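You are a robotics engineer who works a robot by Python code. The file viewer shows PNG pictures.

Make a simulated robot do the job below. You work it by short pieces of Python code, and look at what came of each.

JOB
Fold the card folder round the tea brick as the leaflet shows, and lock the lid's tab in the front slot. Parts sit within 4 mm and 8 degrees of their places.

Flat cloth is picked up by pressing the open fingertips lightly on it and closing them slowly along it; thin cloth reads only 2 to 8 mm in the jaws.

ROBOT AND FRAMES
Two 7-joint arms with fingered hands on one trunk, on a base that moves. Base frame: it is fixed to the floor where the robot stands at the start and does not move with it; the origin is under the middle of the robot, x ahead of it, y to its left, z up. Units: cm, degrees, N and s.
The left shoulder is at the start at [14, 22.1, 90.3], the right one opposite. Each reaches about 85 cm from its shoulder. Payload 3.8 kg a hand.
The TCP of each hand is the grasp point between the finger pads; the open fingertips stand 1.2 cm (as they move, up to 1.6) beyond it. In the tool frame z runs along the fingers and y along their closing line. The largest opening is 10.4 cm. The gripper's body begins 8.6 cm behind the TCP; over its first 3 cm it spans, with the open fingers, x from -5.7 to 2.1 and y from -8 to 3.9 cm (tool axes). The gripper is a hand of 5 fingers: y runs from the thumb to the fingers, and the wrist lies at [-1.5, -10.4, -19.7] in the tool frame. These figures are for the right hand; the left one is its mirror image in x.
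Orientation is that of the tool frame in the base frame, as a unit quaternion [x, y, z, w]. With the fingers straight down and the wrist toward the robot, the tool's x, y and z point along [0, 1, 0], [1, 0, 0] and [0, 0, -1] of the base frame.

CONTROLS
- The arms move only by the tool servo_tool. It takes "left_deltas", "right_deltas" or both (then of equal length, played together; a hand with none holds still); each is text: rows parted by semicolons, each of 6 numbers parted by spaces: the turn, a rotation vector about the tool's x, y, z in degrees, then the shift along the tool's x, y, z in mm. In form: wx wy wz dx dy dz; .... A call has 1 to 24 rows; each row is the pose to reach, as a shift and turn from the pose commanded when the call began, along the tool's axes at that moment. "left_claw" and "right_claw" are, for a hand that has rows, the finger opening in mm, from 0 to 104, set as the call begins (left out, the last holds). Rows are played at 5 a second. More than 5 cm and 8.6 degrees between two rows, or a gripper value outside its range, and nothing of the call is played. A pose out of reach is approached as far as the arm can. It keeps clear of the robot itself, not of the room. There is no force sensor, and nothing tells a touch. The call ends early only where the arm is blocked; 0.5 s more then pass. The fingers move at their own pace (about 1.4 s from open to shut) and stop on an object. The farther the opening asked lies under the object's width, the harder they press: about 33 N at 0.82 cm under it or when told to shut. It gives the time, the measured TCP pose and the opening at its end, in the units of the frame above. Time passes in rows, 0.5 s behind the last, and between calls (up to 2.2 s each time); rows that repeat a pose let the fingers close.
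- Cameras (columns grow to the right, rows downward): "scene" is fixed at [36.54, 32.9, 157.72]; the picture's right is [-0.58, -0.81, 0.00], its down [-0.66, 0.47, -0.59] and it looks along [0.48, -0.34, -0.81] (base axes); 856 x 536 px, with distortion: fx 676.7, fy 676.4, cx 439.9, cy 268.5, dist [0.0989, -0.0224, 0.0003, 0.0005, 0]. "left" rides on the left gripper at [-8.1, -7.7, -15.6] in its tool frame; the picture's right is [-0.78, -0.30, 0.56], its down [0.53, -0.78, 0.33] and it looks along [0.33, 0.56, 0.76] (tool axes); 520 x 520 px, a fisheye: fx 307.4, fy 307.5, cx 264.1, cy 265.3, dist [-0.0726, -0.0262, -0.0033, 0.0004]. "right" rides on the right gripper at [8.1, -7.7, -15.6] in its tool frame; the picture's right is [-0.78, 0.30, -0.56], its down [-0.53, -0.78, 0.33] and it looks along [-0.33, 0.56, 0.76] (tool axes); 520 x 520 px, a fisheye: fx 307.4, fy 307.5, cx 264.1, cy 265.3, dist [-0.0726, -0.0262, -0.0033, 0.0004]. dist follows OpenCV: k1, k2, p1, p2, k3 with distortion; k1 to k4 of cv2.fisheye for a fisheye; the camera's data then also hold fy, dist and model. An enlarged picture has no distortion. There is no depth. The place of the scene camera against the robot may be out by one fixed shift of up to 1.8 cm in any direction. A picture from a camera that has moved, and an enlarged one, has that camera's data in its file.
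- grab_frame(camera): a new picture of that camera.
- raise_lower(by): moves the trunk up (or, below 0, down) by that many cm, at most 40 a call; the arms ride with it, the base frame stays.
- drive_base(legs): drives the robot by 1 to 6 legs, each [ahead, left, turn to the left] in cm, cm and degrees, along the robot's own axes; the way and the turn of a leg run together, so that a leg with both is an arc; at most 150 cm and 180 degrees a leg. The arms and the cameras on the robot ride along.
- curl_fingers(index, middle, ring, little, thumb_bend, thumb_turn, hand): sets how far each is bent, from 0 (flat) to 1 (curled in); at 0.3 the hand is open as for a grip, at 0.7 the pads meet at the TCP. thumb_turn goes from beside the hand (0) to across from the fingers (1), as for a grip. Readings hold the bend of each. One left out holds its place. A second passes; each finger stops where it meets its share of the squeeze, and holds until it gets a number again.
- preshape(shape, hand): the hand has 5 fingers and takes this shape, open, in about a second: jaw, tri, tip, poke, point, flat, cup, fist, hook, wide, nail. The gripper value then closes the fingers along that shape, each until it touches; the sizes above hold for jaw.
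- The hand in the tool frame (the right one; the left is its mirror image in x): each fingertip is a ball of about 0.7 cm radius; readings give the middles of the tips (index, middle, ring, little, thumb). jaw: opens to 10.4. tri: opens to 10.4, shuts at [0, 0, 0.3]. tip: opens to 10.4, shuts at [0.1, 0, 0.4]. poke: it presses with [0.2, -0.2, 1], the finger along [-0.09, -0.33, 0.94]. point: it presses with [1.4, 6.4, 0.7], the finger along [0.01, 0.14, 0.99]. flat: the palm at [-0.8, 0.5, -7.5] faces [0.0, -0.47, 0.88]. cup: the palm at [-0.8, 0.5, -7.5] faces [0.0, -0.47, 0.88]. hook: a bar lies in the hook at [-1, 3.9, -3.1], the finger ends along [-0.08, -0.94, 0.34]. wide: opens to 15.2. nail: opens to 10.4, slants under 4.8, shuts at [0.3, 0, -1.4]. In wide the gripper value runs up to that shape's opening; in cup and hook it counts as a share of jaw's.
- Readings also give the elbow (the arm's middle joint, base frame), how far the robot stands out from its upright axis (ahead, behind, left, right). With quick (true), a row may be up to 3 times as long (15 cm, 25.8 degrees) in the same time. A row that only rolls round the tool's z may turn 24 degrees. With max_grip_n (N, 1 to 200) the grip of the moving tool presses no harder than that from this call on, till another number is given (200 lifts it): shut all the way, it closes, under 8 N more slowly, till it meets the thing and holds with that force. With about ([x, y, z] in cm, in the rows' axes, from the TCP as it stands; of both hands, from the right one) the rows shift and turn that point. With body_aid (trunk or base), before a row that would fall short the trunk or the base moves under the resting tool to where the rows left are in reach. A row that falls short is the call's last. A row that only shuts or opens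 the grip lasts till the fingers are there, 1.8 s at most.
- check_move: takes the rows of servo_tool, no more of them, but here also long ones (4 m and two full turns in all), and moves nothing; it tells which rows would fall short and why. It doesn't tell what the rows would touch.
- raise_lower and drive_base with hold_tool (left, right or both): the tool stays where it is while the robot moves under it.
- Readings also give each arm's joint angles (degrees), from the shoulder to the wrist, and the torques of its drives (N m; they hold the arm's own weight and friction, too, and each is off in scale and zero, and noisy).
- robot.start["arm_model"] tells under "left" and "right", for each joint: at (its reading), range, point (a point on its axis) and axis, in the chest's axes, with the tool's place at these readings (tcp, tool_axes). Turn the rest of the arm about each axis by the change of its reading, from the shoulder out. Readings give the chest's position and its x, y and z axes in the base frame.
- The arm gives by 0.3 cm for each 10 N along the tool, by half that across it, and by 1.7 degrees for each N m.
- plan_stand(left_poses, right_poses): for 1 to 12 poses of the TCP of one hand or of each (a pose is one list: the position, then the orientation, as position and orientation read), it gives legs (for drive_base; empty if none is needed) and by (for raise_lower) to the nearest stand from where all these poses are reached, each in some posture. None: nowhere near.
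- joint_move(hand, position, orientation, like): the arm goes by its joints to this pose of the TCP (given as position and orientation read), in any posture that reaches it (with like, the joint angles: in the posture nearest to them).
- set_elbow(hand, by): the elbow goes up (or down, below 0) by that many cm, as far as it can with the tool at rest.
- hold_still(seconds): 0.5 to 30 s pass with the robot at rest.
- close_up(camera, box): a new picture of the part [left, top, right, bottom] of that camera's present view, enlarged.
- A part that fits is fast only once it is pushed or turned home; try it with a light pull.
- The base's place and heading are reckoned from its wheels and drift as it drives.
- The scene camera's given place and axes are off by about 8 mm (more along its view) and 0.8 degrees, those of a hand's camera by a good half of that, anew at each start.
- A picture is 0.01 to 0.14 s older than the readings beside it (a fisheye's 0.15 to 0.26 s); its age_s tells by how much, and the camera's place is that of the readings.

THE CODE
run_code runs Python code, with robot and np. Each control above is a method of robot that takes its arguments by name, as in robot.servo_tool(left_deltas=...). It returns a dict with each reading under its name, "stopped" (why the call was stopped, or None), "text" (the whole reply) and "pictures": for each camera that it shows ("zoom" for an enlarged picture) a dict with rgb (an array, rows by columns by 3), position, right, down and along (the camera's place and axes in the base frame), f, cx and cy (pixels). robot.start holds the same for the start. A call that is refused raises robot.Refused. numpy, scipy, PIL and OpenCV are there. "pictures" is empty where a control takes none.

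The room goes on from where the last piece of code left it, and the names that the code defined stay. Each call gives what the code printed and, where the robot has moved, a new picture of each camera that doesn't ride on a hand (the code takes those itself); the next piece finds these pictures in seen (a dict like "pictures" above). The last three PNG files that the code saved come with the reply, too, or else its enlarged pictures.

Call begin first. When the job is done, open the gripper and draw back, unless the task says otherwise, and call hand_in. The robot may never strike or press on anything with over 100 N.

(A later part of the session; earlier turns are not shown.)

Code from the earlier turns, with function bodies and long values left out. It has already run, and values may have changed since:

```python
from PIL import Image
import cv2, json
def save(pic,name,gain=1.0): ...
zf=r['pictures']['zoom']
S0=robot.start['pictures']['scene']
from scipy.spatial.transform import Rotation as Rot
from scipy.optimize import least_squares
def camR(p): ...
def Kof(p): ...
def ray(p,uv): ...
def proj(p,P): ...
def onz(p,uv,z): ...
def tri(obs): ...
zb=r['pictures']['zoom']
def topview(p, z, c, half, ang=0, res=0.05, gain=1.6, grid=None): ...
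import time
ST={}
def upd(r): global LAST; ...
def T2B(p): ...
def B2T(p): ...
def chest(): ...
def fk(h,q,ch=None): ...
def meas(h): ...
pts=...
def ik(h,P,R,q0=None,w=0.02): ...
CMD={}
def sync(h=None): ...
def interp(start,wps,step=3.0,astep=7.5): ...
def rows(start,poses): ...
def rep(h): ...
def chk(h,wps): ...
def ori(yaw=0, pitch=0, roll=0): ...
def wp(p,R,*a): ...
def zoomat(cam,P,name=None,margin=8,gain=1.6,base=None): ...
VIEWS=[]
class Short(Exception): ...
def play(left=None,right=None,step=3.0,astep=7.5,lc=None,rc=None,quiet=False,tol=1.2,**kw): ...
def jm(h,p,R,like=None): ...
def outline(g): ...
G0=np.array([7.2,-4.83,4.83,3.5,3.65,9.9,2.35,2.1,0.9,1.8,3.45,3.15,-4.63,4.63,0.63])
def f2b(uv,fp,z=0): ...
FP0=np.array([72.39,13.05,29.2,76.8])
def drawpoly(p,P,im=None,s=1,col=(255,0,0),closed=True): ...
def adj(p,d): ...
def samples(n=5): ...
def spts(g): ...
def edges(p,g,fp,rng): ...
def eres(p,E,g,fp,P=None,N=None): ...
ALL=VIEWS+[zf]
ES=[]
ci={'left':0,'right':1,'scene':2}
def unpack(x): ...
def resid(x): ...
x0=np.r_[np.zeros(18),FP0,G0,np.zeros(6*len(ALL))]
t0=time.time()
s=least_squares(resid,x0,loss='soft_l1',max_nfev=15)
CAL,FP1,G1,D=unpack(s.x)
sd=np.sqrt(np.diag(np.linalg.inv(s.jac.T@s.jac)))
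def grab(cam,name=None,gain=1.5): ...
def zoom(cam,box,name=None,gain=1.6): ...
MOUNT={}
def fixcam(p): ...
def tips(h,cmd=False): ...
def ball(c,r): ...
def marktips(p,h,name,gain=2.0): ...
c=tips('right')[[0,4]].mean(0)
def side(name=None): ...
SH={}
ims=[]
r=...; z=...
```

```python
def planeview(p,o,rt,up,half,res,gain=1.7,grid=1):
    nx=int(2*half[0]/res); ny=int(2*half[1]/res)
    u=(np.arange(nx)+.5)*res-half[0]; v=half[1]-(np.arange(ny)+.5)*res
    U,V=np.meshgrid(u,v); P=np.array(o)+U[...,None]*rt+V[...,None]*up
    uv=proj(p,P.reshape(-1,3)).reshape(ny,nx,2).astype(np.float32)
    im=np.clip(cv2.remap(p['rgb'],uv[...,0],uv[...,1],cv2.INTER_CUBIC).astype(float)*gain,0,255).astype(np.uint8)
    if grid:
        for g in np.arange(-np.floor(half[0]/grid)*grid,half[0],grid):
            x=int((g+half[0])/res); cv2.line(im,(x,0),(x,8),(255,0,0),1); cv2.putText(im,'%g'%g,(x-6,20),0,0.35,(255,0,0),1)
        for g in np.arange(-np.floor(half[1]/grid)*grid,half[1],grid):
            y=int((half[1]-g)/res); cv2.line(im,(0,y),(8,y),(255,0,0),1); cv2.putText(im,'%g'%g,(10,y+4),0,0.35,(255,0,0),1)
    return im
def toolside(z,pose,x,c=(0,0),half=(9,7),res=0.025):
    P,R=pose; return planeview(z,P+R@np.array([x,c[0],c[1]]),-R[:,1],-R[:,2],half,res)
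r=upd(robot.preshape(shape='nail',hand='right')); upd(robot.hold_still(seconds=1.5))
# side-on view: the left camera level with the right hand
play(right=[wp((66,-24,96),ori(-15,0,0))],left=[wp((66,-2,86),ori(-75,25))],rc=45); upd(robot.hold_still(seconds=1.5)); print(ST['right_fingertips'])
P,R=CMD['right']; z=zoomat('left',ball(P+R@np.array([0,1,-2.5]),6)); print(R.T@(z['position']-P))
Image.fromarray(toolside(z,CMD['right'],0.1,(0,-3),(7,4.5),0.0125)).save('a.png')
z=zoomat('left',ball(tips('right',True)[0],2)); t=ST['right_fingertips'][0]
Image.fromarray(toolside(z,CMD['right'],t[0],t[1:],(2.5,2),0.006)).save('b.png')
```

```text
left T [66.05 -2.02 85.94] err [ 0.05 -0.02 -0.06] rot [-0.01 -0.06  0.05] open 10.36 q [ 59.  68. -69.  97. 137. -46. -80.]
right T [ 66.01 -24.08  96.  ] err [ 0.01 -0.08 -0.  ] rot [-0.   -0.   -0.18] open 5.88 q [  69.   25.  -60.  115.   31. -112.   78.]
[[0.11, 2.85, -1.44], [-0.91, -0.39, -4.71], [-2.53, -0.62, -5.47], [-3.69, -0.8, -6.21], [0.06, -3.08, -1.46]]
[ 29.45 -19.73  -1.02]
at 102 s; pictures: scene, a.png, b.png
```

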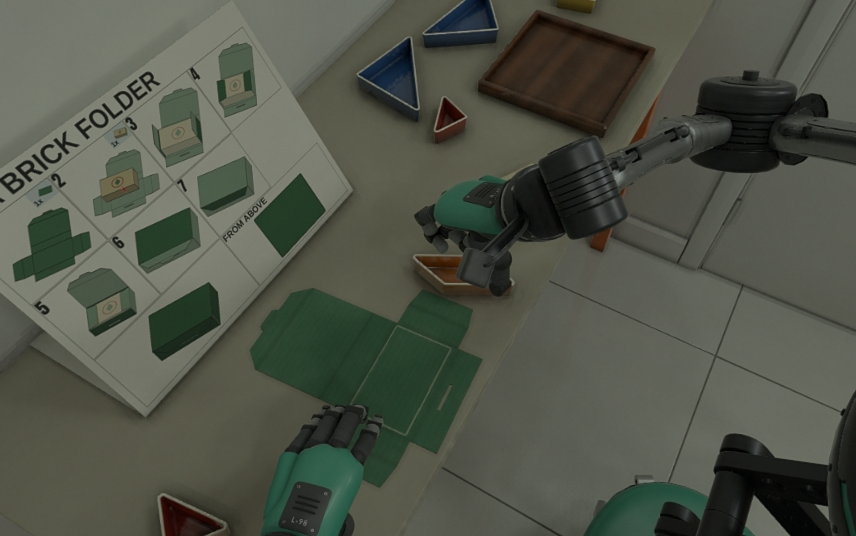

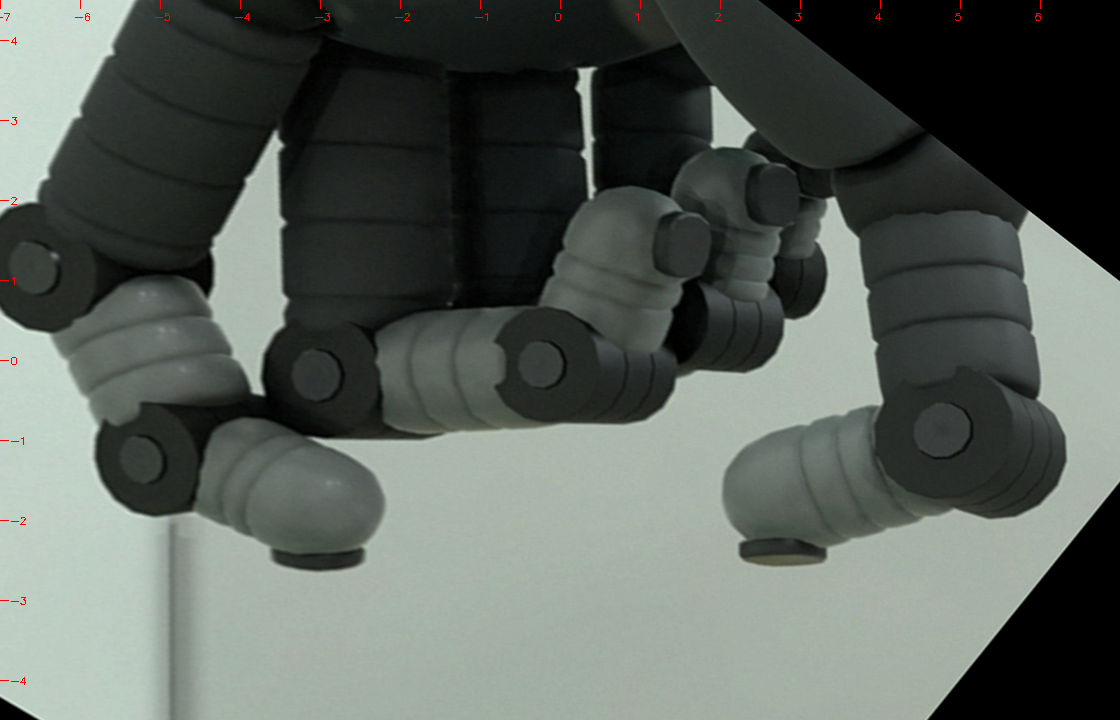

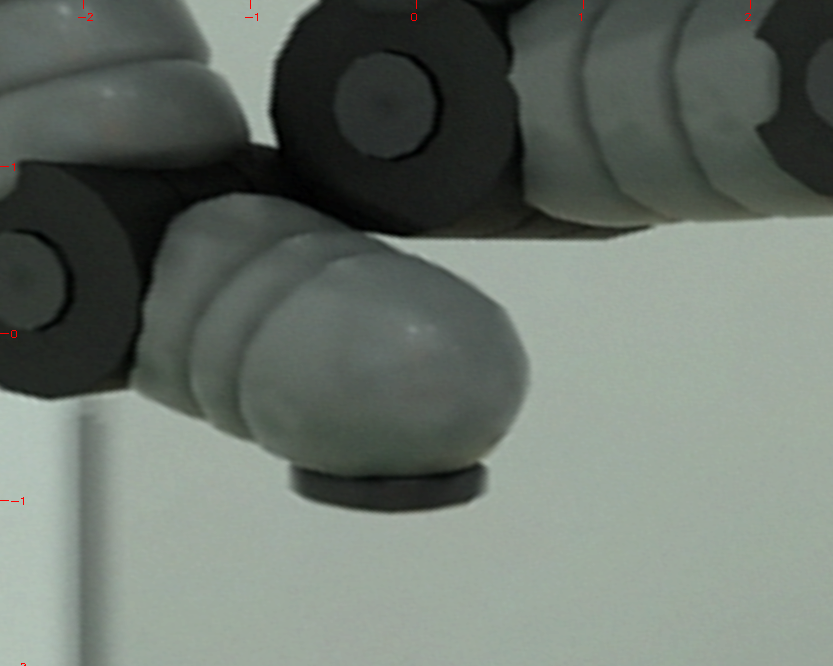

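```python
play(left=[wp((62,4,90),ori(-60,20))],right=[wp((70,-19,90),ori(20)),wp((70.3,-17.5,79),ori(20))]); upd(robot.hold_still(seconds=1))
t0=np.array(ST['right_fingertips']); print(t0[[0,4]].ravel())
for z in np.arange(77.8,76.15,-0.1):
    play(right=[wp((70.3,-17.5,z),ori(20))],quiet=True); t=np.array(ST['right_fingertips'])
    P,_,_=fk('right',ST['right_joint angles'])
    print(round(z,2),meas('right')[0][2],round(P[2],2),(t-t0)[[0,4]].ravel(),ST['right_joint torques'])
    if np.abs(t-t0)[[0,4]].max()>0.12: break
z=zoomat('left',ball(tips('right',True)[[0,4]].mean(0),5),'a.png')
```

```text
left T [62.11  4.08 90.09] err [0.11 0.08 0.09] rot [-0.04 -0.    0.02] open 10.36 q [ 59.  88. -68. 115. 133. -34. -65.]
right T [ 70.24 -17.53  78.95] err [-0.06 -0.03 -0.05] rot [-0.08 -0.08 -0.  ] open 4.43 q [ 58.  23. -70.  94.  27. -68.  48.]
[ 0.11  2.85 -1.44  0.06 -3.08 -1.46]
77.8 77.75 77.85 [0. 0. 0. 0. 0. 0.] [13.73, -2.38, 7.92, 4.0, -0.56, 0.25, -0.02]
77.7 77.66 77.74 [0. 0. 0. 0. 0. 0.] [13.1, -2.46, 7.88, 4.1, -0.55, 0.31, -0.03]
77.6 77.53 77.6 [0. 0. 0. 0. 0. 0.] [13.03, -2.15, 8.49, 4.24, -0.45, 0.29, -0.06]
77.5 77.58 77.62 [0. 0. 0. 0. 0. 0.] [11.96, -2.12, 7.26, 4.18, -0.33, 0.22, -0.04]
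77.4 77.55 77.6 [0. 0. 0. 0. 0. 0.] [12.03, -2.59, 7.06, 3.4, -0.31, 0.12, -0.12]
77.3 77.54 77.56 [-0.03  0.14  0.01  0.    0.    0.  ] [11.87, -1.24, 6.73, 2.99, -0.43, -0.06, -0.08]
at 109 s; pictures: scene, a.png
```

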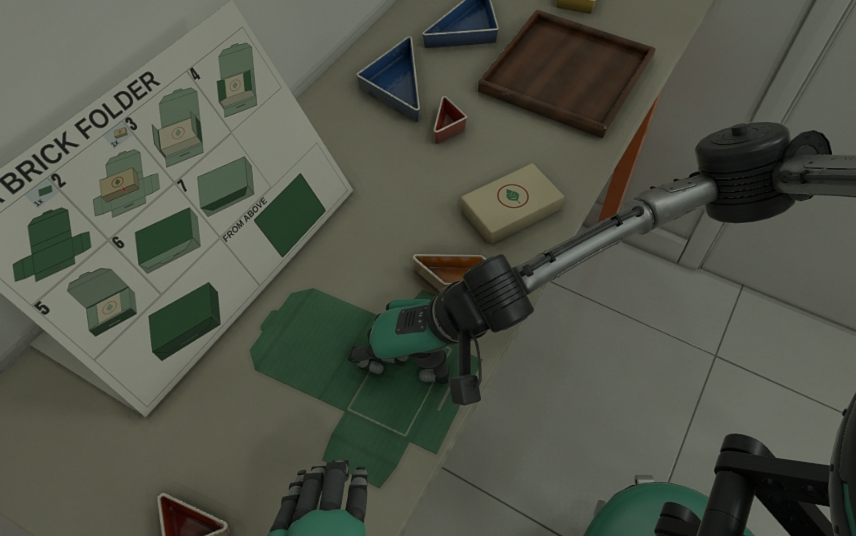

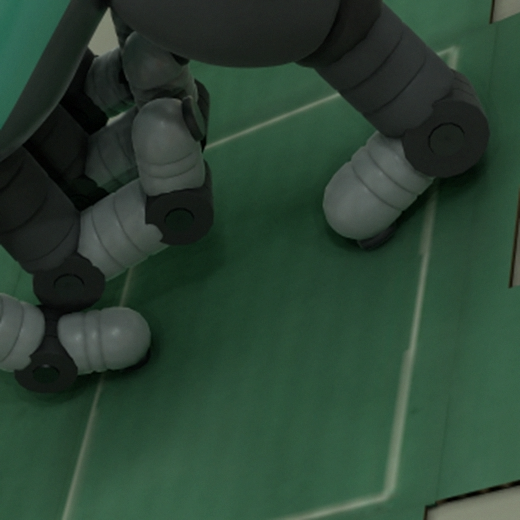

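```python
play(right=[wp((70.3,-17.5,77.55),ori(20))])
def handpts(h,P,R,tipsl=None):
    s=1 if h=='right' else -1
    pts=[(t,0.9) for t in (tipsl if tipsl is not None else ST[h+'_fingertips'])]
    pts+=[((s*x,y,z),r) for x,y,z,r in[(0.8,4.2,-8.2,1.4),(-4.3,3,-8.5,1.4),(-1.8,1,-10,3.2),(-1.5,-3,-12,3.6),(0.5,-4.5,-8.5,2.2),(-1.5,-7,-15.3,4.3),(-1.5,-10.4,-19.7,5.5),(8.1,-8.2,-16.5,2.8),(4,-9.5,-18,2)]]
    return np.array([P+R@np.array(p) for p,r in pts]),np.array([r for p,r in pts])
XE=61.0; ZT=77.9
def tableclear(X,r):
    T=B2T(X); dx=np.maximum(XE-T[:,0],0); dz=np.maximum(T[:,2]-ZT,0); dz=np.where(T[:,2]<ZT-4,ZT-4-T[:,2],dz)
    return (np.hypot(dx,dz)-r).min()
def camposes(h,C,Tg,px=None,rolls=range(0,360,20)):
    C=T2B(C);Tg=T2B(Tg); px=px or ((390,250) if h=='left' else (138,250))
    base=dict(VIEWS[5]); base.update(position=np.zeros(3),right=MOUNT[h][1][:,0],down=MOUNT[h][1][:,1],along=MOUNT[h][1][:,2])
    dt=ray(base,px)[0]; d=(Tg-C)/np.linalg.norm(Tg-C); R0=Rot.align_vectors([d],[dt])[0].as_matrix(); out=[]
    for a in rolls:
        R=Rot.from_rotvec(d*np.radians(a)).as_matrix()@R0; P=C-R@MOUNT[h][0]; X,r=handpts(h,P,R); c=tableclear(X,r)
        if c<1.5: continue
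        q,e=ik(h,P,R)
        if e<0.05: out.append((np.degrees(Rot.from_matrix(R.T@CMD[h][1]).magnitude()),c,P,R,q)); 
    out.sort(key=lambda o:o[0])
    for o in out[:6]: print(round(o[0]),round(o[1],1),B2T(o[2]),'z',B2T(o[3][:,2]),'y',B2T(o[3][:,1]),np.round(o[4]),'elbow',B2T(fk(h,o[4])[2][3]))
    return out
o=camposes('left',(56,0,82),(70,-17.5,78))
```

```text
right T [ 70.27 -17.51  77.49] err [-0.03 -0.01 -0.06] rot [-0.08 -0.08 -0.  ] open 4.54 q [ 58.  23. -72.  93.  27. -66.  49.]
56 3.5 [ 71.62 -10.57  85.53] z [ 0.79 -0.45 -0.42] y [-0.19 -0.83  0.53] [  20.   43.  -31.   98.  137.  -31. -143.] elbow [29.17 20.99 93.66]
73 4.2 [ 69.75 -12.41  87.02] z [ 0.86 -0.42 -0.29] y [-0.35 -0.9   0.27] [  78.   59. -108.  105.   50.   27.  -50.] elbow [ 37.97  26.08 108.52]
90 4.2 [ 67.49 -14.33  87.55] z [ 0.89 -0.43 -0.14] y [-0.44 -0.9  -0.03] [  76.   60. -106.  111.   52.   20.  -74.] elbow [ 37.42  26.38 108.28]
109 4.2 [ 65.11 -16.12  87.04] z [ 0.88 -0.47 -0.  ] y [-0.44 -0.83 -0.33] [  68.   61.  -99.  116.   58.   12. -104.] elbow [ 36.41  26.43 106.52]
127 2.7 [ 62.91 -17.55  85.56] z [ 0.84 -0.54  0.12] y [-0.36 -0.7  -0.61] [  46.   59.  -79.  118.   62.    1. -137.] elbow [ 33.22  25.99 101.86]
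138 2.3 [ 61.42 -15.74  72.45] z [ 0.32 -0.94  0.1 ] y [ 0.71  0.17 -0.68] [  6.  39. -45.  96. 163.  -3.  -7.] elbow [23.56 18.99 91.05]
at 110 s; pictures: scene
```

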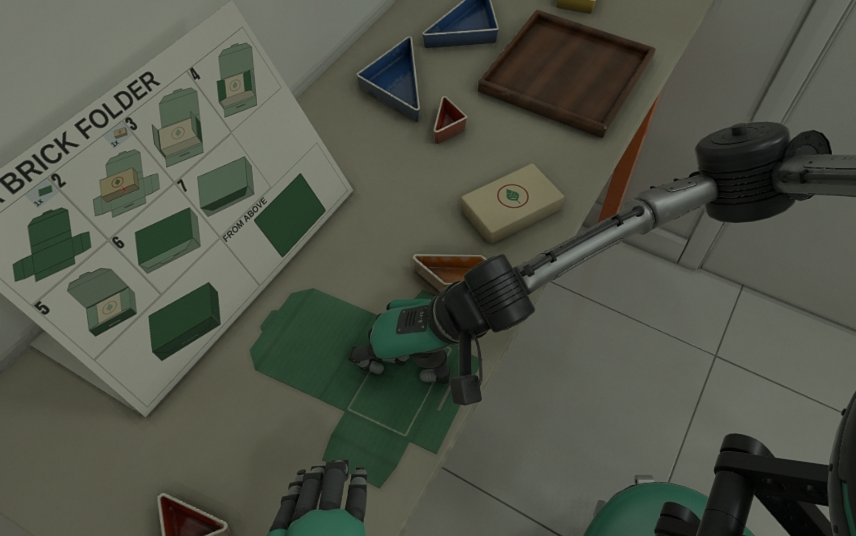

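```python
o=camposes('left',(54,12,83),(70,-17.5,78),rolls=range(0,360,10))
P,R=o[0][2:4]
mid=(0.5*(P+CMD['left'][0])+[0,0,3],Rot.from_matrix([R,CMD['left'][1]]).mean().as_matrix())
print([round(tableclear(*handpts('left',*w)),1) for w in interp(CMD['left'],[mid,(P,R)])])
play(left=[mid,(P,R)]); upd(robot.hold_still(seconds=0.6))
b=grab('left','a.png'); z=zoomat('left',ball(tips('right',True)[[0,4]].mean(0),4.5),'b.png',base=b,gain=2.2)
```

```text
48 2.1 [68.78 -0.04 85.21] z [ 0.62 -0.62 -0.48] y [-0.15 -0.69  0.71] [  21.   56.  -32.   86.  162.  -54. -143.] elbow [28.51 25.59 98.46]
55 3.9 [68.04 -0.64 86.38] z [ 0.67 -0.6  -0.43] y [-0.27 -0.74  0.62] [  19.   57.  -30.   91.  159.  -53. -150.] elbow [27.74 26.08 98.87]
63 5.5 [67.11 -1.31 87.38] z [ 0.72 -0.59 -0.37] y [-0.37 -0.78  0.51] [  16.   58.  -27.   95.  157.  -52. -157.] elbow [26.85 26.49 99.19]
72 6.3 [66.03 -2.03 88.16] z [ 0.76 -0.58 -0.31] y [-0.46 -0.8   0.38] [  12.   59.  -23.   99.  153.  -51. -164.] elbow [25.83 26.76 99.33]
80 6.3 [64.84 -2.77 88.71] z [ 0.78 -0.57 -0.24] y [-0.53 -0.82  0.24] [   7.   59.  -19.  104.  149.  -50. -170.] elbow [24.66 26.85 99.22]
89 6.3 [63.55 -3.52 89.01] z [ 0.8  -0.58 -0.17] y [-0.57 -0.82  0.08] [   1.   53.  -10.  108.  136.  -53. -171.] elbow [22.64 25.37 96.97]
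[np.float64(8.8), np.float64(8.5), np.float64(8.3), np.float64(8.2), np.float64(6.6), np.float64(5.1), np.float64(3.6), np.float64(2.1)]
left T [68.81  0.1  85.12] err [ 0.03  0.14 -0.09] rot [-0.09 -0.05  0.14] open 10.36 q [  17.   52.  -25.   86.  154.  -55. -138.]
at 113 s; pictures: scene, a.png, b.png
```

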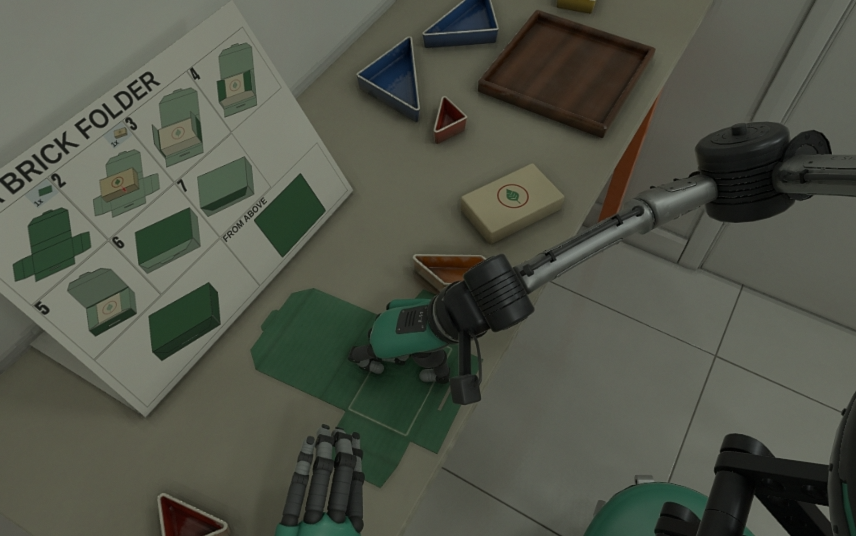

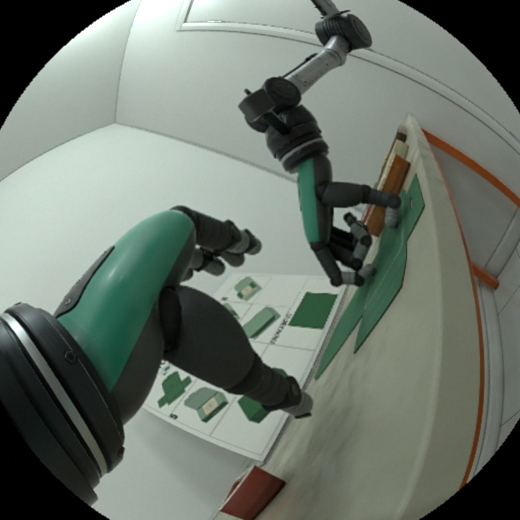

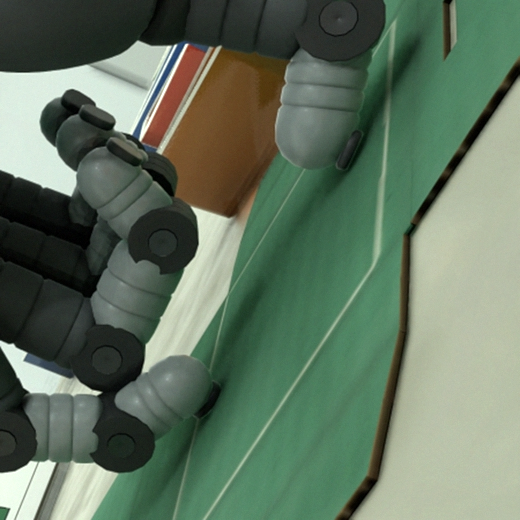

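```python
zg=z; bg=b
def upright(p,Tg,half,res,gain=1.8,grid=1):
    d=Tg-p['position']; d/=np.linalg.norm(d); rt=np.cross(d,[0,0,1]); rt/=np.linalg.norm(rt); up=np.cross(rt,d)
    im=planeview(p,Tg,rt,up,half,res,gain,grid); D_=np.linalg.norm(Tg-p['position'])
    q=dict(position=p['position'],right=rt,down=-up,along=d,f=D_/res,cx=half[0]/res-.5,cy=half[1]/res-.5,rgb=im,cam=p['cam']); return q
def dots(q,im,P,r=0.7,col=(255,0,0)):
    for t in np.array(P).reshape(-1,3):
        uv=proj(q,t)[0]; rr=r*q['f']/((t-q['position'])@q['along']); cv2.circle(im,tuple(np.round(uv*16).astype(int)),int(rr*16),col,1,cv2.LINE_AA,4)
z2=zoomat('left',f2b(outline(G1),FP1),base=b); c=tips('right',True)[[0,4]].mean(0)
q=upright(z2,c,(14,5),0.02); im=q['rgb'].copy(); drawpoly(q,f2b(outline(G1),FP1),im); dots(q,im,tips('right',True)); Image.fromarray(im).save('a.png')
q=upright(zg,c,(5,3),0.009); im=q['rgb'].copy(); drawpoly(q,f2b(outline(G1),FP1),im); dots(q,im,tips('right',True)); Image.fromarray(im).save('b.png')
print(ST['right_fingertips'],tips('right',True)[[0,4]])
zr1=zoomat('right',ball(c,4.5)); im=np.clip(zr1['rgb']*2.,0,255).astype(np.uint8); dots(zr1,im,tips('right',True));Image.fromarray(im).save('c.png')
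```

```text
[[0.06, 2.98, -1.36], [-0.91, -0.39, -4.71], [-2.53, -0.62, -5.47], [-3.69, -0.8, -6.21], [0.06, -3.08, -1.46]] [[73.42 14.85 78.91]
 [69.06 10.63 79.01]]
at 113 s; pictures: a.png, b.png, c.png
```

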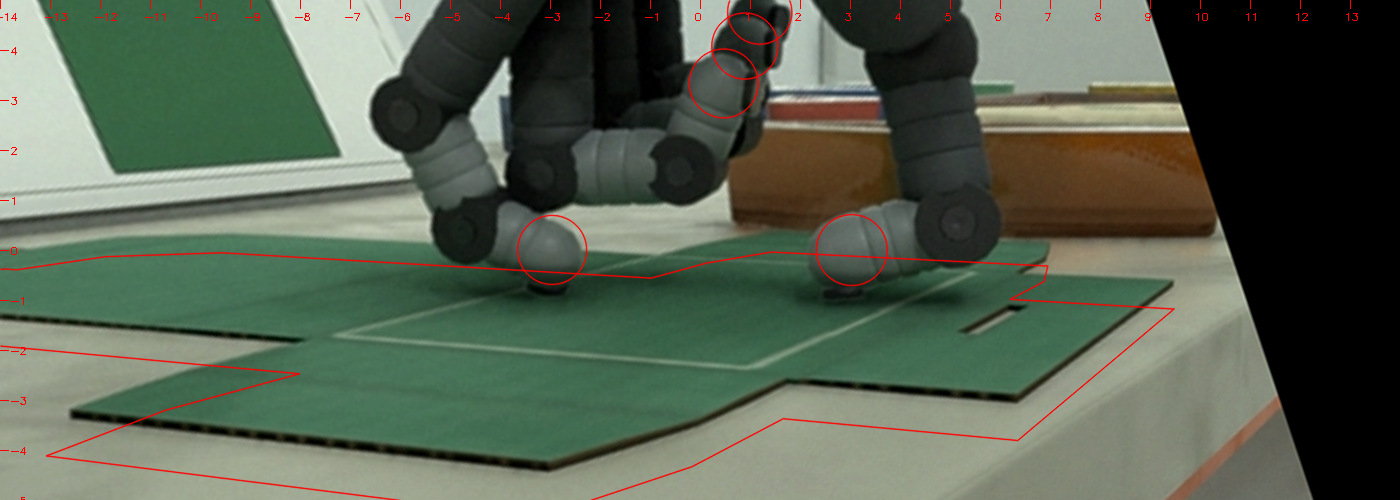

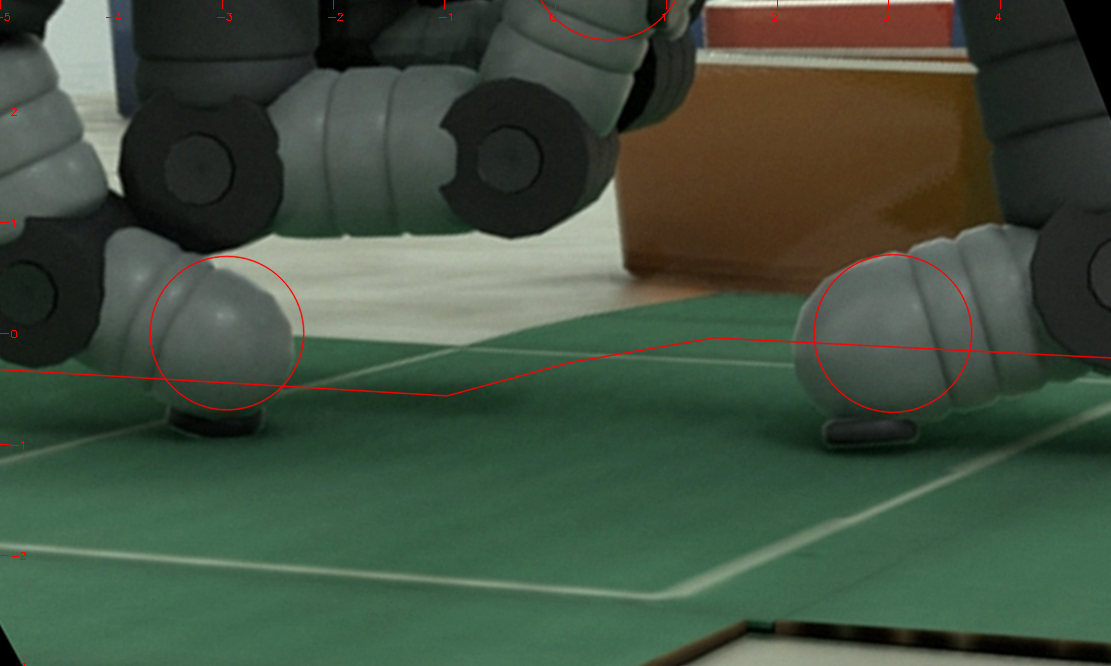

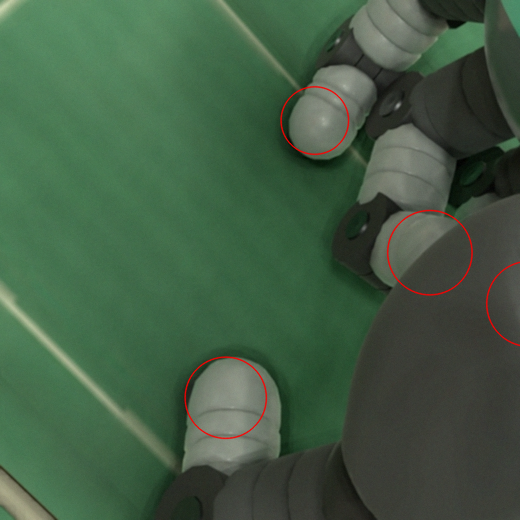

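```python
play(right=[wp((70.3,-17.5,82),ori(20)),wp((68,-38,95),ori(0))]); upd(robot.hold_still(seconds=0.6))
def rawgrab(cam):
    p=dict(robot.grab_frame(camera=cam)['pictures'][cam]); p['cam']=cam; return p
def rawzoom(cam,P,m=8):
    p=rawgrab(cam); uv=proj(p,P); lo=np.maximum(uv.min(0)-m,0); hi=np.minimum(uv.max(0)+m,p['rgb'].shape[1::-1])
    z=dict(robot.close_up(camera=cam,box=[*map(float,lo),*map(float,hi)])['pictures']['zoom']); z['cam']=cam; return z
FPa=FP1.copy(); FPa[3]=78.0; Ga=G1*0.985
new=[rawzoom('left',f2b(outline(G1),FPa)),rawzoom('right',f2b(outline(G1),FPa))]
for p in new:
    d=CAL[ci[p['cam']]].copy()
    for rng in(2.5,1.5,1.0,0.8):
        E=edges(adj(p,d),Ga,FPa,rng)
        d=least_squares(lambda d:np.r_[eres(adj(p,d),E,Ga,FPa),0.1*(d-CAL[ci[p['cam']]])],d,loss='soft_l1',f_scale=0.1).x
    e=eres(adj(p,d),E,Ga,FPa); print(len(E),e.std(),d)
ALL=ALL+[new[1]]; ES=ES+[E[np.abs(e)<0.2]]
def resid(x):
    C,fp,g,D=unpack(x); P,N=spts(g); out=[]
    for p,E,d in zip(ALL,ES,D): out.append(eres(adj(p,C[ci[p['cam']]]+d),E,g,fp,P,N)/0.04)
    out.append((D/[.08,.08,.08,.13,.13,.13]).ravel()); out.append((C[:2]/[.3,.3,.7,.5,.5,.5]).ravel()); out.append(C[2]/[1.2,1.2,1.5,.8,.8,.8]); out.append([(g[1]+g[2])/0.01,(g[4]-3.5)/0.01,(g[9]-1.75)/.01]); out.append((g-Ga)/3)
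    out.append([(fp[3]-78.0)/wz])
    return np.concatenate(out)
for wz in(10,0.02):
    s=least_squares(resid,np.r_[CAL.ravel(),FPa,Ga,np.zeros(6*len(ALL))],max_nfev=12); C_,FP_,G_,D=unpack(s.x); sd=np.sqrt(np.diag(np.linalg.inv(s.jac.T@s.jac)))
    print(s.cost);print(C_);print(FP_,sd[18:22]);print(G_);print(D.std(0))
Image.fromarray(drawpoly(adj(new[0],C_[0]),f2b(outline(G_),FP_),s=2)).save('a.png')
```

```text
right T [ 67.96 -37.87  95.03] err [-0.04  0.13  0.03] rot [ 0.12 -0.19 -0.02] open 4.55 q [ 62.  55. -51. 122.  46. -86.  54.]
79 0.10455025472155076 [ 0.08 -0.09  0.12 -0.56  0.08  0.02]
88 0.0680728032370572 [-0.17 -0.38 -0.69  0.18  0.45 -0.53]
134.76685851364132
[[-0.21  0.16 -0.32 -0.11  0.31 -0.25]
 [-0.1  -0.28 -0.85 -0.21  0.31 -0.52]
 [-0.03 -0.14  3.18 -0.81  0.67  0.32]]
[70.82 12.94 28.19 78.03] [1.32 0.71 0.13 0.1 ]
[ 6.81 -4.5   4.5   3.51  3.5   9.17  2.24  2.    0.79  1.75  3.26  3.   -4.49  4.27  0.6 ]
[0.06 0.05 0.07 0.07 0.05 0.06]
134.7997204790071
[[-0.2   0.17 -0.3  -0.11  0.31 -0.25]
 [-0.11 -0.28 -0.84 -0.21  0.31 -0.52]
 [-0.03 -0.13  3.18 -0.81  0.67  0.32]]
[70.82 12.94 28.19 78.  ] [1.32 0.71 0.13 0.02]
[ 6.81 -4.5   4.5   3.51  3.5   9.17  2.24  2.    0.79  1.75  3.26  3.   -4.49  4.27  0.6 ]
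[0.06 0.06 0.06 0.07 0.05 0.06]
at 116 s; pictures: scene, a.png
```

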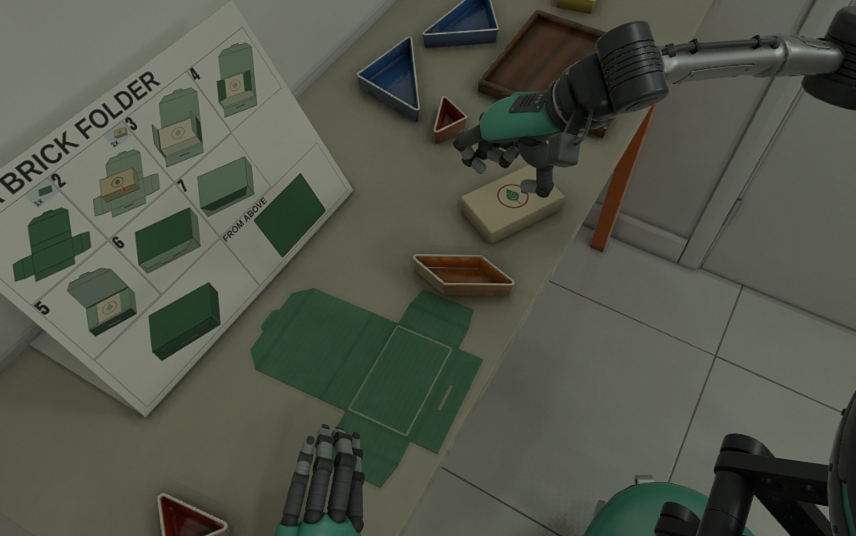

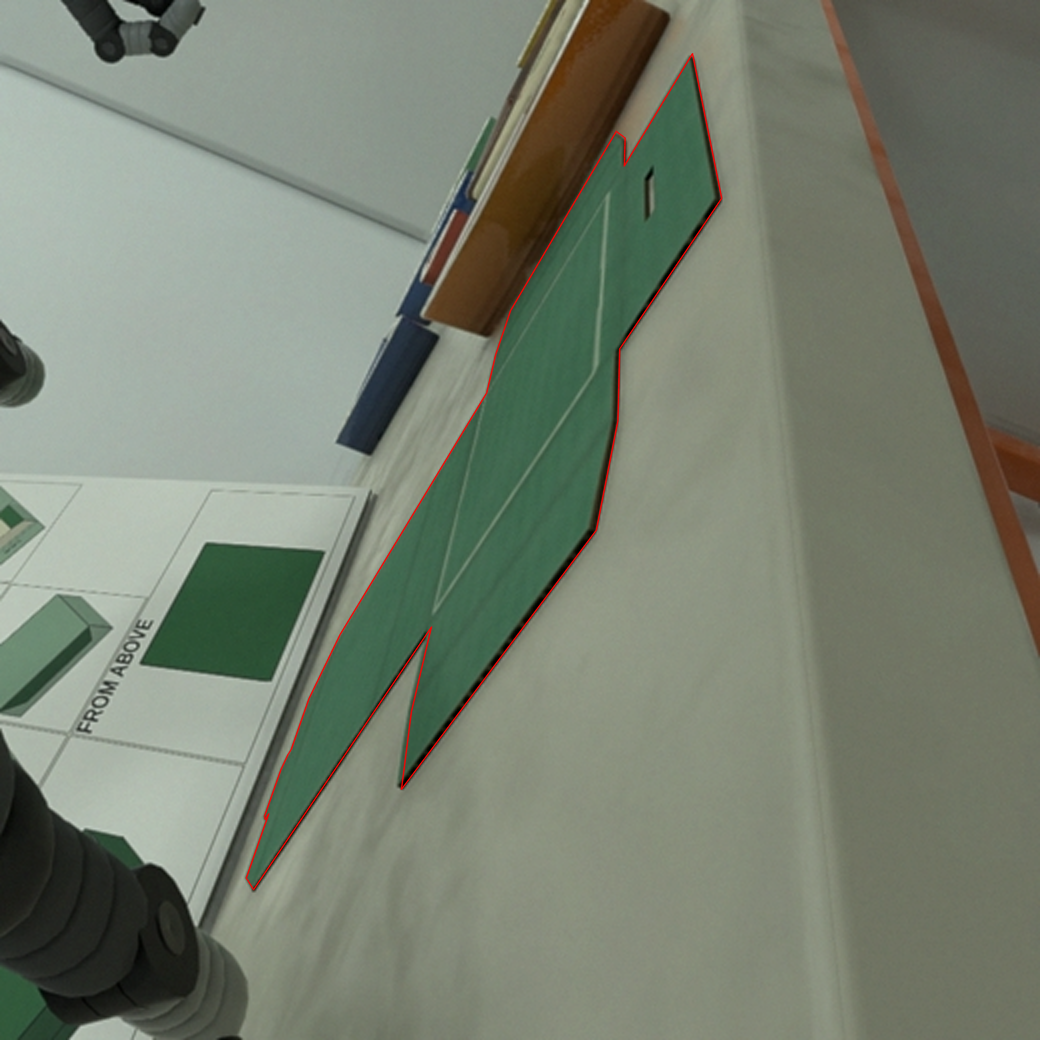

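```python
CAL,FP1,G1=C_,FP_,G_; ZC=78.05; ZT=77.9
zfc=adj(zf,CAL[2]); zbc=adj(zb,CAL[2]); S0c=adj(S0,CAL[2])
def b2f(X,fp):
    a=np.radians(fp[2]); d=np.array(X).reshape(-1,3)-[fp[0],fp[1],fp[3]]
    return np.c_[d[:,:2]@[np.sin(a),-np.cos(a)],d[:,:2]@[np.cos(a),np.sin(a)],d[:,2]]
for k,v in pts.items(): print(k,b2f(onz(zfc,v,ZC),FP1)[0][:2],end='; ')
print()
zz=zoom('scene',[330,300,500,470]); im=topview(zz,ZC,f2b([0,-1],FP1)[0],(8,8),FP1[2],0.016,gain=2,grid=1); Image.fromarray(im).save('a.png')
prof=topview(zz,ZC,f2b([0,-1],FP1)[0],(1,8),FP1[2],0.01,gain=1).astype(float).mean(1)
import matplotlib; matplotlib.use('Agg'); import matplotlib.pyplot as plt
fig,ax=plt.subplots(3,1,figsize=(14,9)); v=7-(np.arange(len(prof))+.5)*0.01; ax[0].plot(v,prof[:,:2]); ax[0].set_xticks(np.arange(-9,7,0.5)); ax[0].grid()
prof=topview(zfc,ZC,f2b([0,13],FP1)[0],(1,8),FP1[2],0.01,gain=1).astype(float).mean(1); ax[1].plot(v+14,prof[:,:2]); ax[1].set_xticks(np.arange(5,21,0.5)); ax[1].grid()
prof=topview(zfc,ZC,f2b([0,0],FP1)[0],(14,2),FP1[2],0.01,gain=1).astype(float).mean(0); ax[2].plot((np.arange(len(prof))+.5)*0.01-14,prof[:,:2]); ax[2].set_xticks(np.arange(-14,14,1)); ax[2].grid()
plt.tight_layout(); plt.savefig('b.png',dpi=90)
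print('edge',B2T(onz(S0c,[(440,455),(545,282),(660,90)],ZT)))
for h in (2.8,2.9,3.0):
    T=B2T(onz(zbc,[(333,157),(571,44),(677,155),(433,277)],ZT+h)); B=B2T(onz(zbc,[(331,201),(431,317),(670,195)],ZT)); print(h,T[:,:2].ravel(),B[:,:2].ravel())
print('dish',B2T(onz(zbc,[(172,353),(402,353),(510,447),(275,451)],ZT+2.6)), B2T(onz(zbc,[(176,400),(273,485),(495,489)],ZT)))
print('folder T',B2T([FP1[0],FP1[1],0]),FP1[2]-24.1, 'leaflet',B2T(onz(S0c,[(147,416),(353,190)],ZT)))
```

```text
Traceback (most recent call last):
  File "code23", line 7, in <module>
    for k,v in pts.items(): print(k,b2f(onz(zfc,v,ZC),FP1)[0][:2],end='; ')
               ^^^^^^^^^
AttributeError: 'numpy.ndarray' object has no attribute 'items'. Did you mean: 'item'?
at 116 s; pictures: none, as the robot has not moved
```

```python
zz=zoom('scene',[330,300,500,470]); im=topview(zz,ZC,f2b([0,-1],FP1)[0],(8,8),FP1[2],0.016,gain=2,grid=1); Image.fromarray(im).save('a.png')
prof=topview(zz,ZC,f2b([0,-1],FP1)[0],(1,8),FP1[2],0.01,gain=1).astype(float).mean(1)
v=7-(np.arange(len(prof))+.5)*0.01
def plot(series,name,w=1400,h=260):
    out=[]
    for x,Y in series:
        im=np.full((h,w,3),255,np.uint8); x0,x1=x.min(),x.max(); y0,y1=np.percentile(Y,1)-3,np.percentile(Y,93)+8
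        for g in np.arange(np.ceil(x0*2)/2,x1,0.5):
            px=int((g-x0)/(x1-x0)*w); cv2.line(im,(px,0),(px,h),(210,210,210),1)
            if abs(g-round(g))<.01: cv2.putText(im,'%g'%g,(px-6,12),0,0.4,(0,0,0),1)
        cv2.polylines(im,[np.c_[(x-x0)/(x1-x0)*w,h-(Y-y0)/(y1-y0)*h].astype(np.int32)],False,(200,0,0),1,cv2.LINE_AA); out.append(im)
    Image.fromarray(np.vstack(out)).save(name)
p2=topview(zfc,ZC,f2b([0,13],FP1)[0],(1,8),FP1[2],0.01,gain=1).astype(float).mean(1)
p3=topview(zfc,ZC,f2b([0,0],FP1)[0],(14,2),FP1[2],0.01,gain=1).astype(float).mean(0)
plot([(v,prof[:,1]),(v+14,p2[:,1]),((np.arange(len(p3))+.5)*0.01-14,p3[:,1])],'b.png')
print('edge',B2T(onz(S0c,[(440,455),(545,282),(660,90)],ZT)))
for h in (2.8,2.9,3.0):
    T=B2T(onz(zbc,[(333,157),(571,44),(677,155),(433,277)],ZT+h)); B=B2T(onz(zbc,[(331,201),(431,317),(670,195)],ZT)); print(h,T[:,:2].ravel(),B[:,:2].ravel())
print('dish',B2T(onz(zbc,[(172,353),(402,353),(510,447),(275,451)],ZT+2.6)), B2T(onz(zbc,[(176,400),(273,485),(495,489)],ZT)))
print('folder T',B2T([FP1[0],FP1[1],0]),FP1[2]-24.1, 'leaflet',B2T(onz(S0c,[(147,416),(353,190)],ZT)))
```

```text
edge [[ 61.1  -11.04  77.9 ]
 [ 60.52 -39.31  77.9 ]
 [ 60.15 -84.57  77.9 ]]
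2.8 [ 76.79 -44.98  70.7  -56.23  63.9  -52.52  70.03 -41.26] [ 76.73 -44.87  69.95 -41.34  63.83 -52.68]
2.9 [ 76.75 -44.91  70.67 -56.14  63.88 -52.43  70.   -41.19] [ 76.73 -44.87  69.95 -41.34  63.83 -52.68]
3.0 [ 76.71 -44.83  70.64 -56.04  63.86 -52.34  69.97 -41.11] [ 76.73 -44.87  69.95 -41.34  63.83 -52.68]
dish [[ 77.52 -32.61  80.5 ]
 [ 69.39 -37.27  80.5 ]
 [ 63.55 -35.31  80.5 ]
 [ 71.53 -30.52  80.5 ]] [[ 77.17 -32.22  77.9 ]
 [ 71.61 -30.56  77.9 ]
 [ 63.72 -34.86  77.9 ]]
folder T [ 69.93 -17.1    0.  ] 4.086415497920118 leaflet [[ 93.79   1.78  77.9 ]
 [ 92.78 -40.2   77.9 ]]
at 116 s; pictures: a.png, b.png
```

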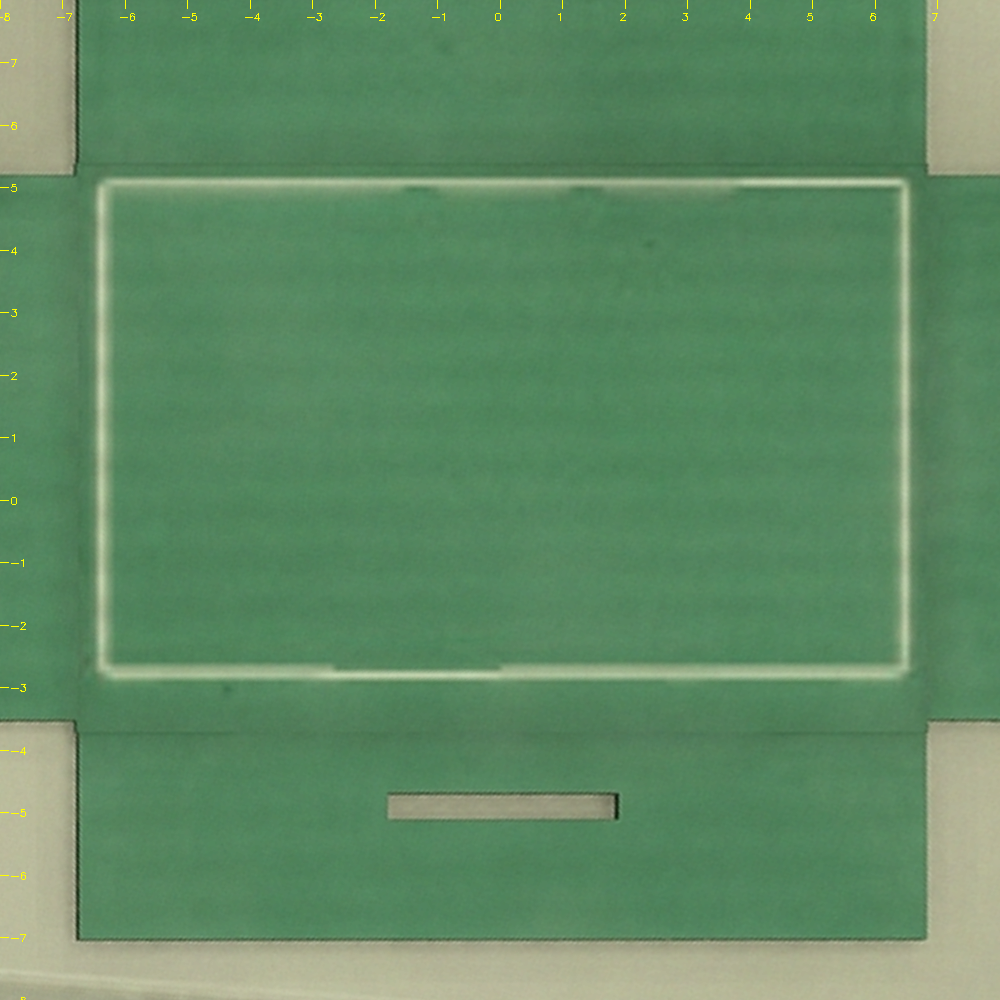

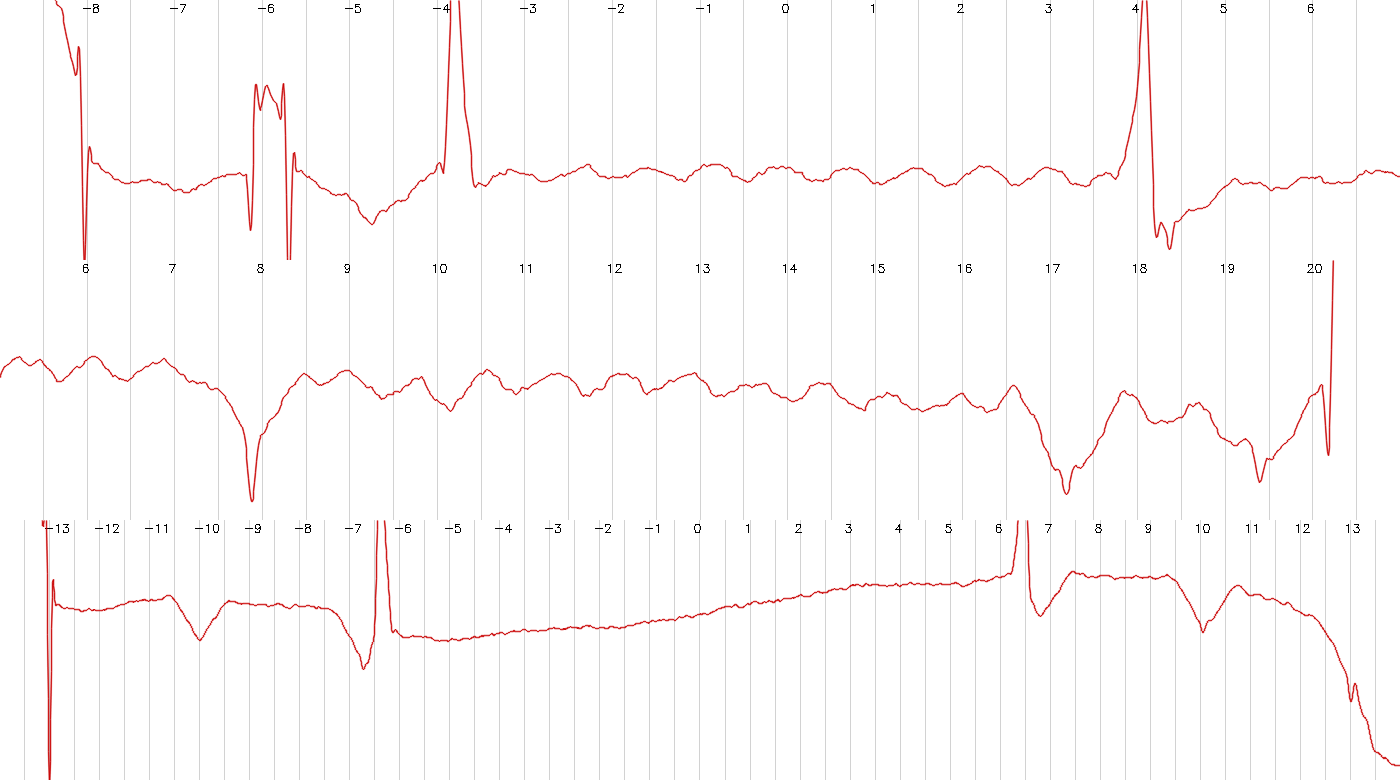

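```python
XE=60.8
def boxpts(c,yaw,hx,hy,z):
    a=np.radians(yaw); f=np.array([np.cos(a),np.sin(a)]); l=np.array([-np.sin(a),np.cos(a)])
    return T2B([[*(np.array(c[:2])+sx*hx*f+sy*hy*l),z] for sx,sy in((1,1),(1,-1),(-1,-1),(-1,1))])
play(left=[wp((64,4,92),ori(-50,30))])
upd(robot.preshape(shape='jaw',hand='right'))
BY=-28.6; BC=np.array([70.33,-48.67]); Rg=ori(BY); g=BC+0.5*B2T(Rg[:,0])[:2]
play(right=[wp((*g,92),ori(-15)),wp((*g,85),Rg)],rc=104); upd(robot.hold_still(seconds=1.5)); print(ST['right_fingertips'])
B=boxpts(BC,BY,3.9,6.4,80.8); z=zoomat('right',B,margin=20); Image.fromarray(drawpoly(z,B,s=1.6)).save('a.png')
```

```text
left T [63.98  3.94 92.04] err [-0.02 -0.06  0.04] rot [-0.08  0.12 -0.12] open 10.36 q [-17.  82.   8. 118. 134. -26. -65.]
right T [ 70.6  -48.25  84.86] err [ 0.03 -0.01 -0.14] rot [-0.22 -0.07 -0.12] open 9.61 q [ 52.  58. -54. 111.  32. -82.  75.]
[[0.61, 5.88, 0.24], [-1.03, 5.88, 0.35], [-2.71, 5.98, 0.0], [-4.26, 5.63, -1.88], [-0.02, -5.96, 0.18]]
at 122 s; pictures: scene, a.png
```

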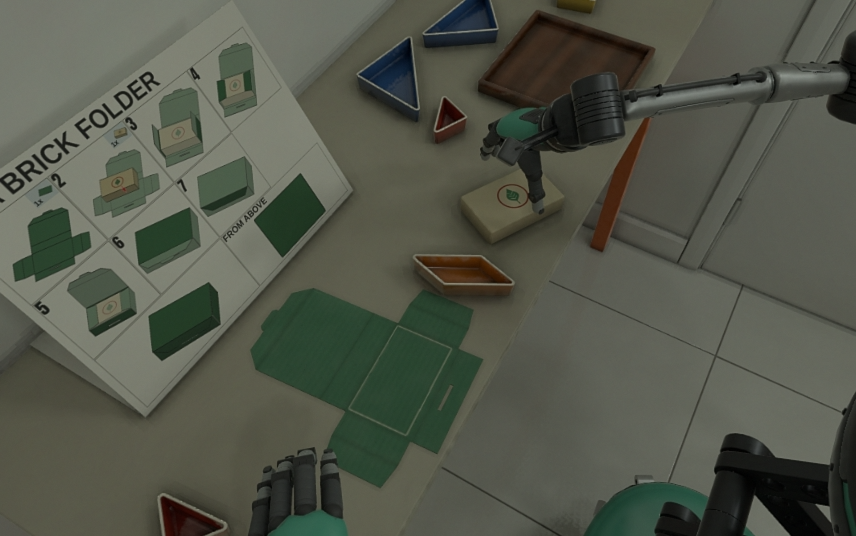

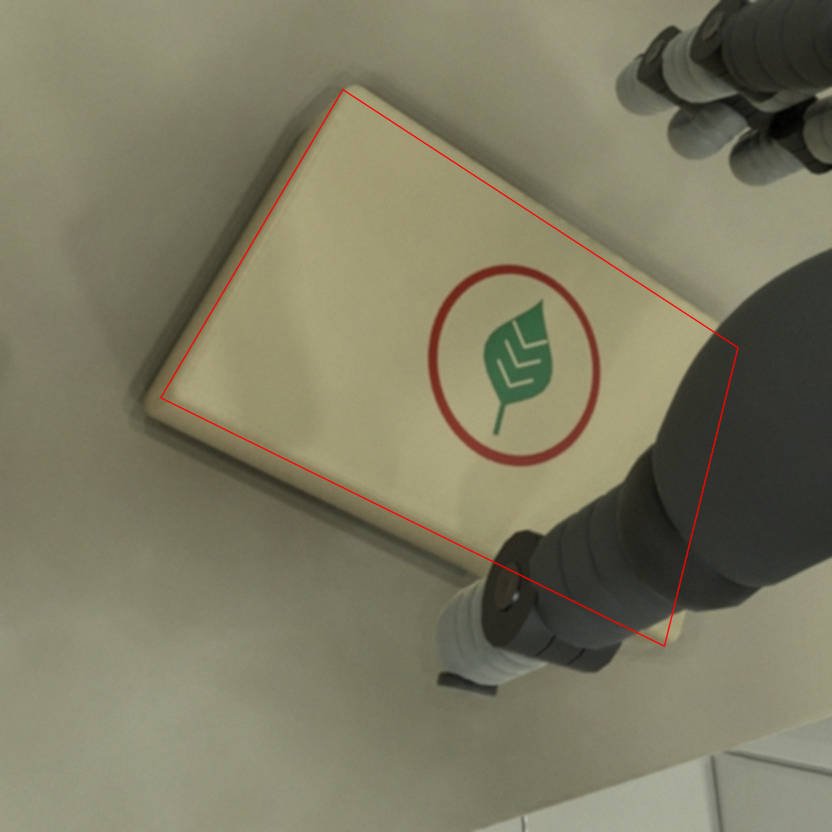

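```python
g=g+0.25*B2T(Rg[:,1])[:2]-0.2*B2T(Rg[:,0])[:2]
play(right=[wp((*g,79.8),Rg)],step=1.5)
play(right=[CMD['right']]*8,rc=60,max_grip_n=12); upd(robot.hold_still(seconds=1.0)); print(ST['right_opening'],ST['right_fingertips'])
zb0=zoomat('right',B,'b.png',margin=20); PB0=CMD['right']
play(right=[wp((*g,82),Rg,1),wp((*g,87),Rg,2)]); upd(robot.hold_still(seconds=0.6)); print(ST['right_opening'],ST['right_fingertips'])
zb1=zoomat('right',B+[0,0,7.2],'a.png',margin=20)
```

```text
right T [ 70.47 -48.54  79.75] err [-0.22 -0.01 -0.05] rot [-0.22 -0.07  0.2 ] open 9.61 q [ 48.  57. -56. 107.  27. -77.  76.]
right T [ 70.47 -48.54  79.73] err [-0.22 -0.01 -0.07] rot [-0.15  0.07  0.04] open 7.63 q [ 48.  57. -56. 107.  27. -77.  76.]
7.63 [[0.55, 4.4, 0.43], [-1.08, 4.5, 0.36], [-2.82, 4.34, 0.03], [-4.31, 4.35, -1.32], [0.02, -4.61, 0.36]]
right T [ 70.69 -48.52  86.96] err [-0.01  0.   -0.04] rot [ 0.25 -0.04  0.04] open 7.64 q [ 54.  59. -53. 112.  34. -84.  73.]
7.64 [[0.55, 4.4, 0.43], [-1.08, 4.5, 0.36], [-2.73, 4.37, 0.02], [-4.31, 4.35, -1.32], [0.02, -4.61, 0.36]]
at 132 s; pictures: scene, b.png, a.png
```

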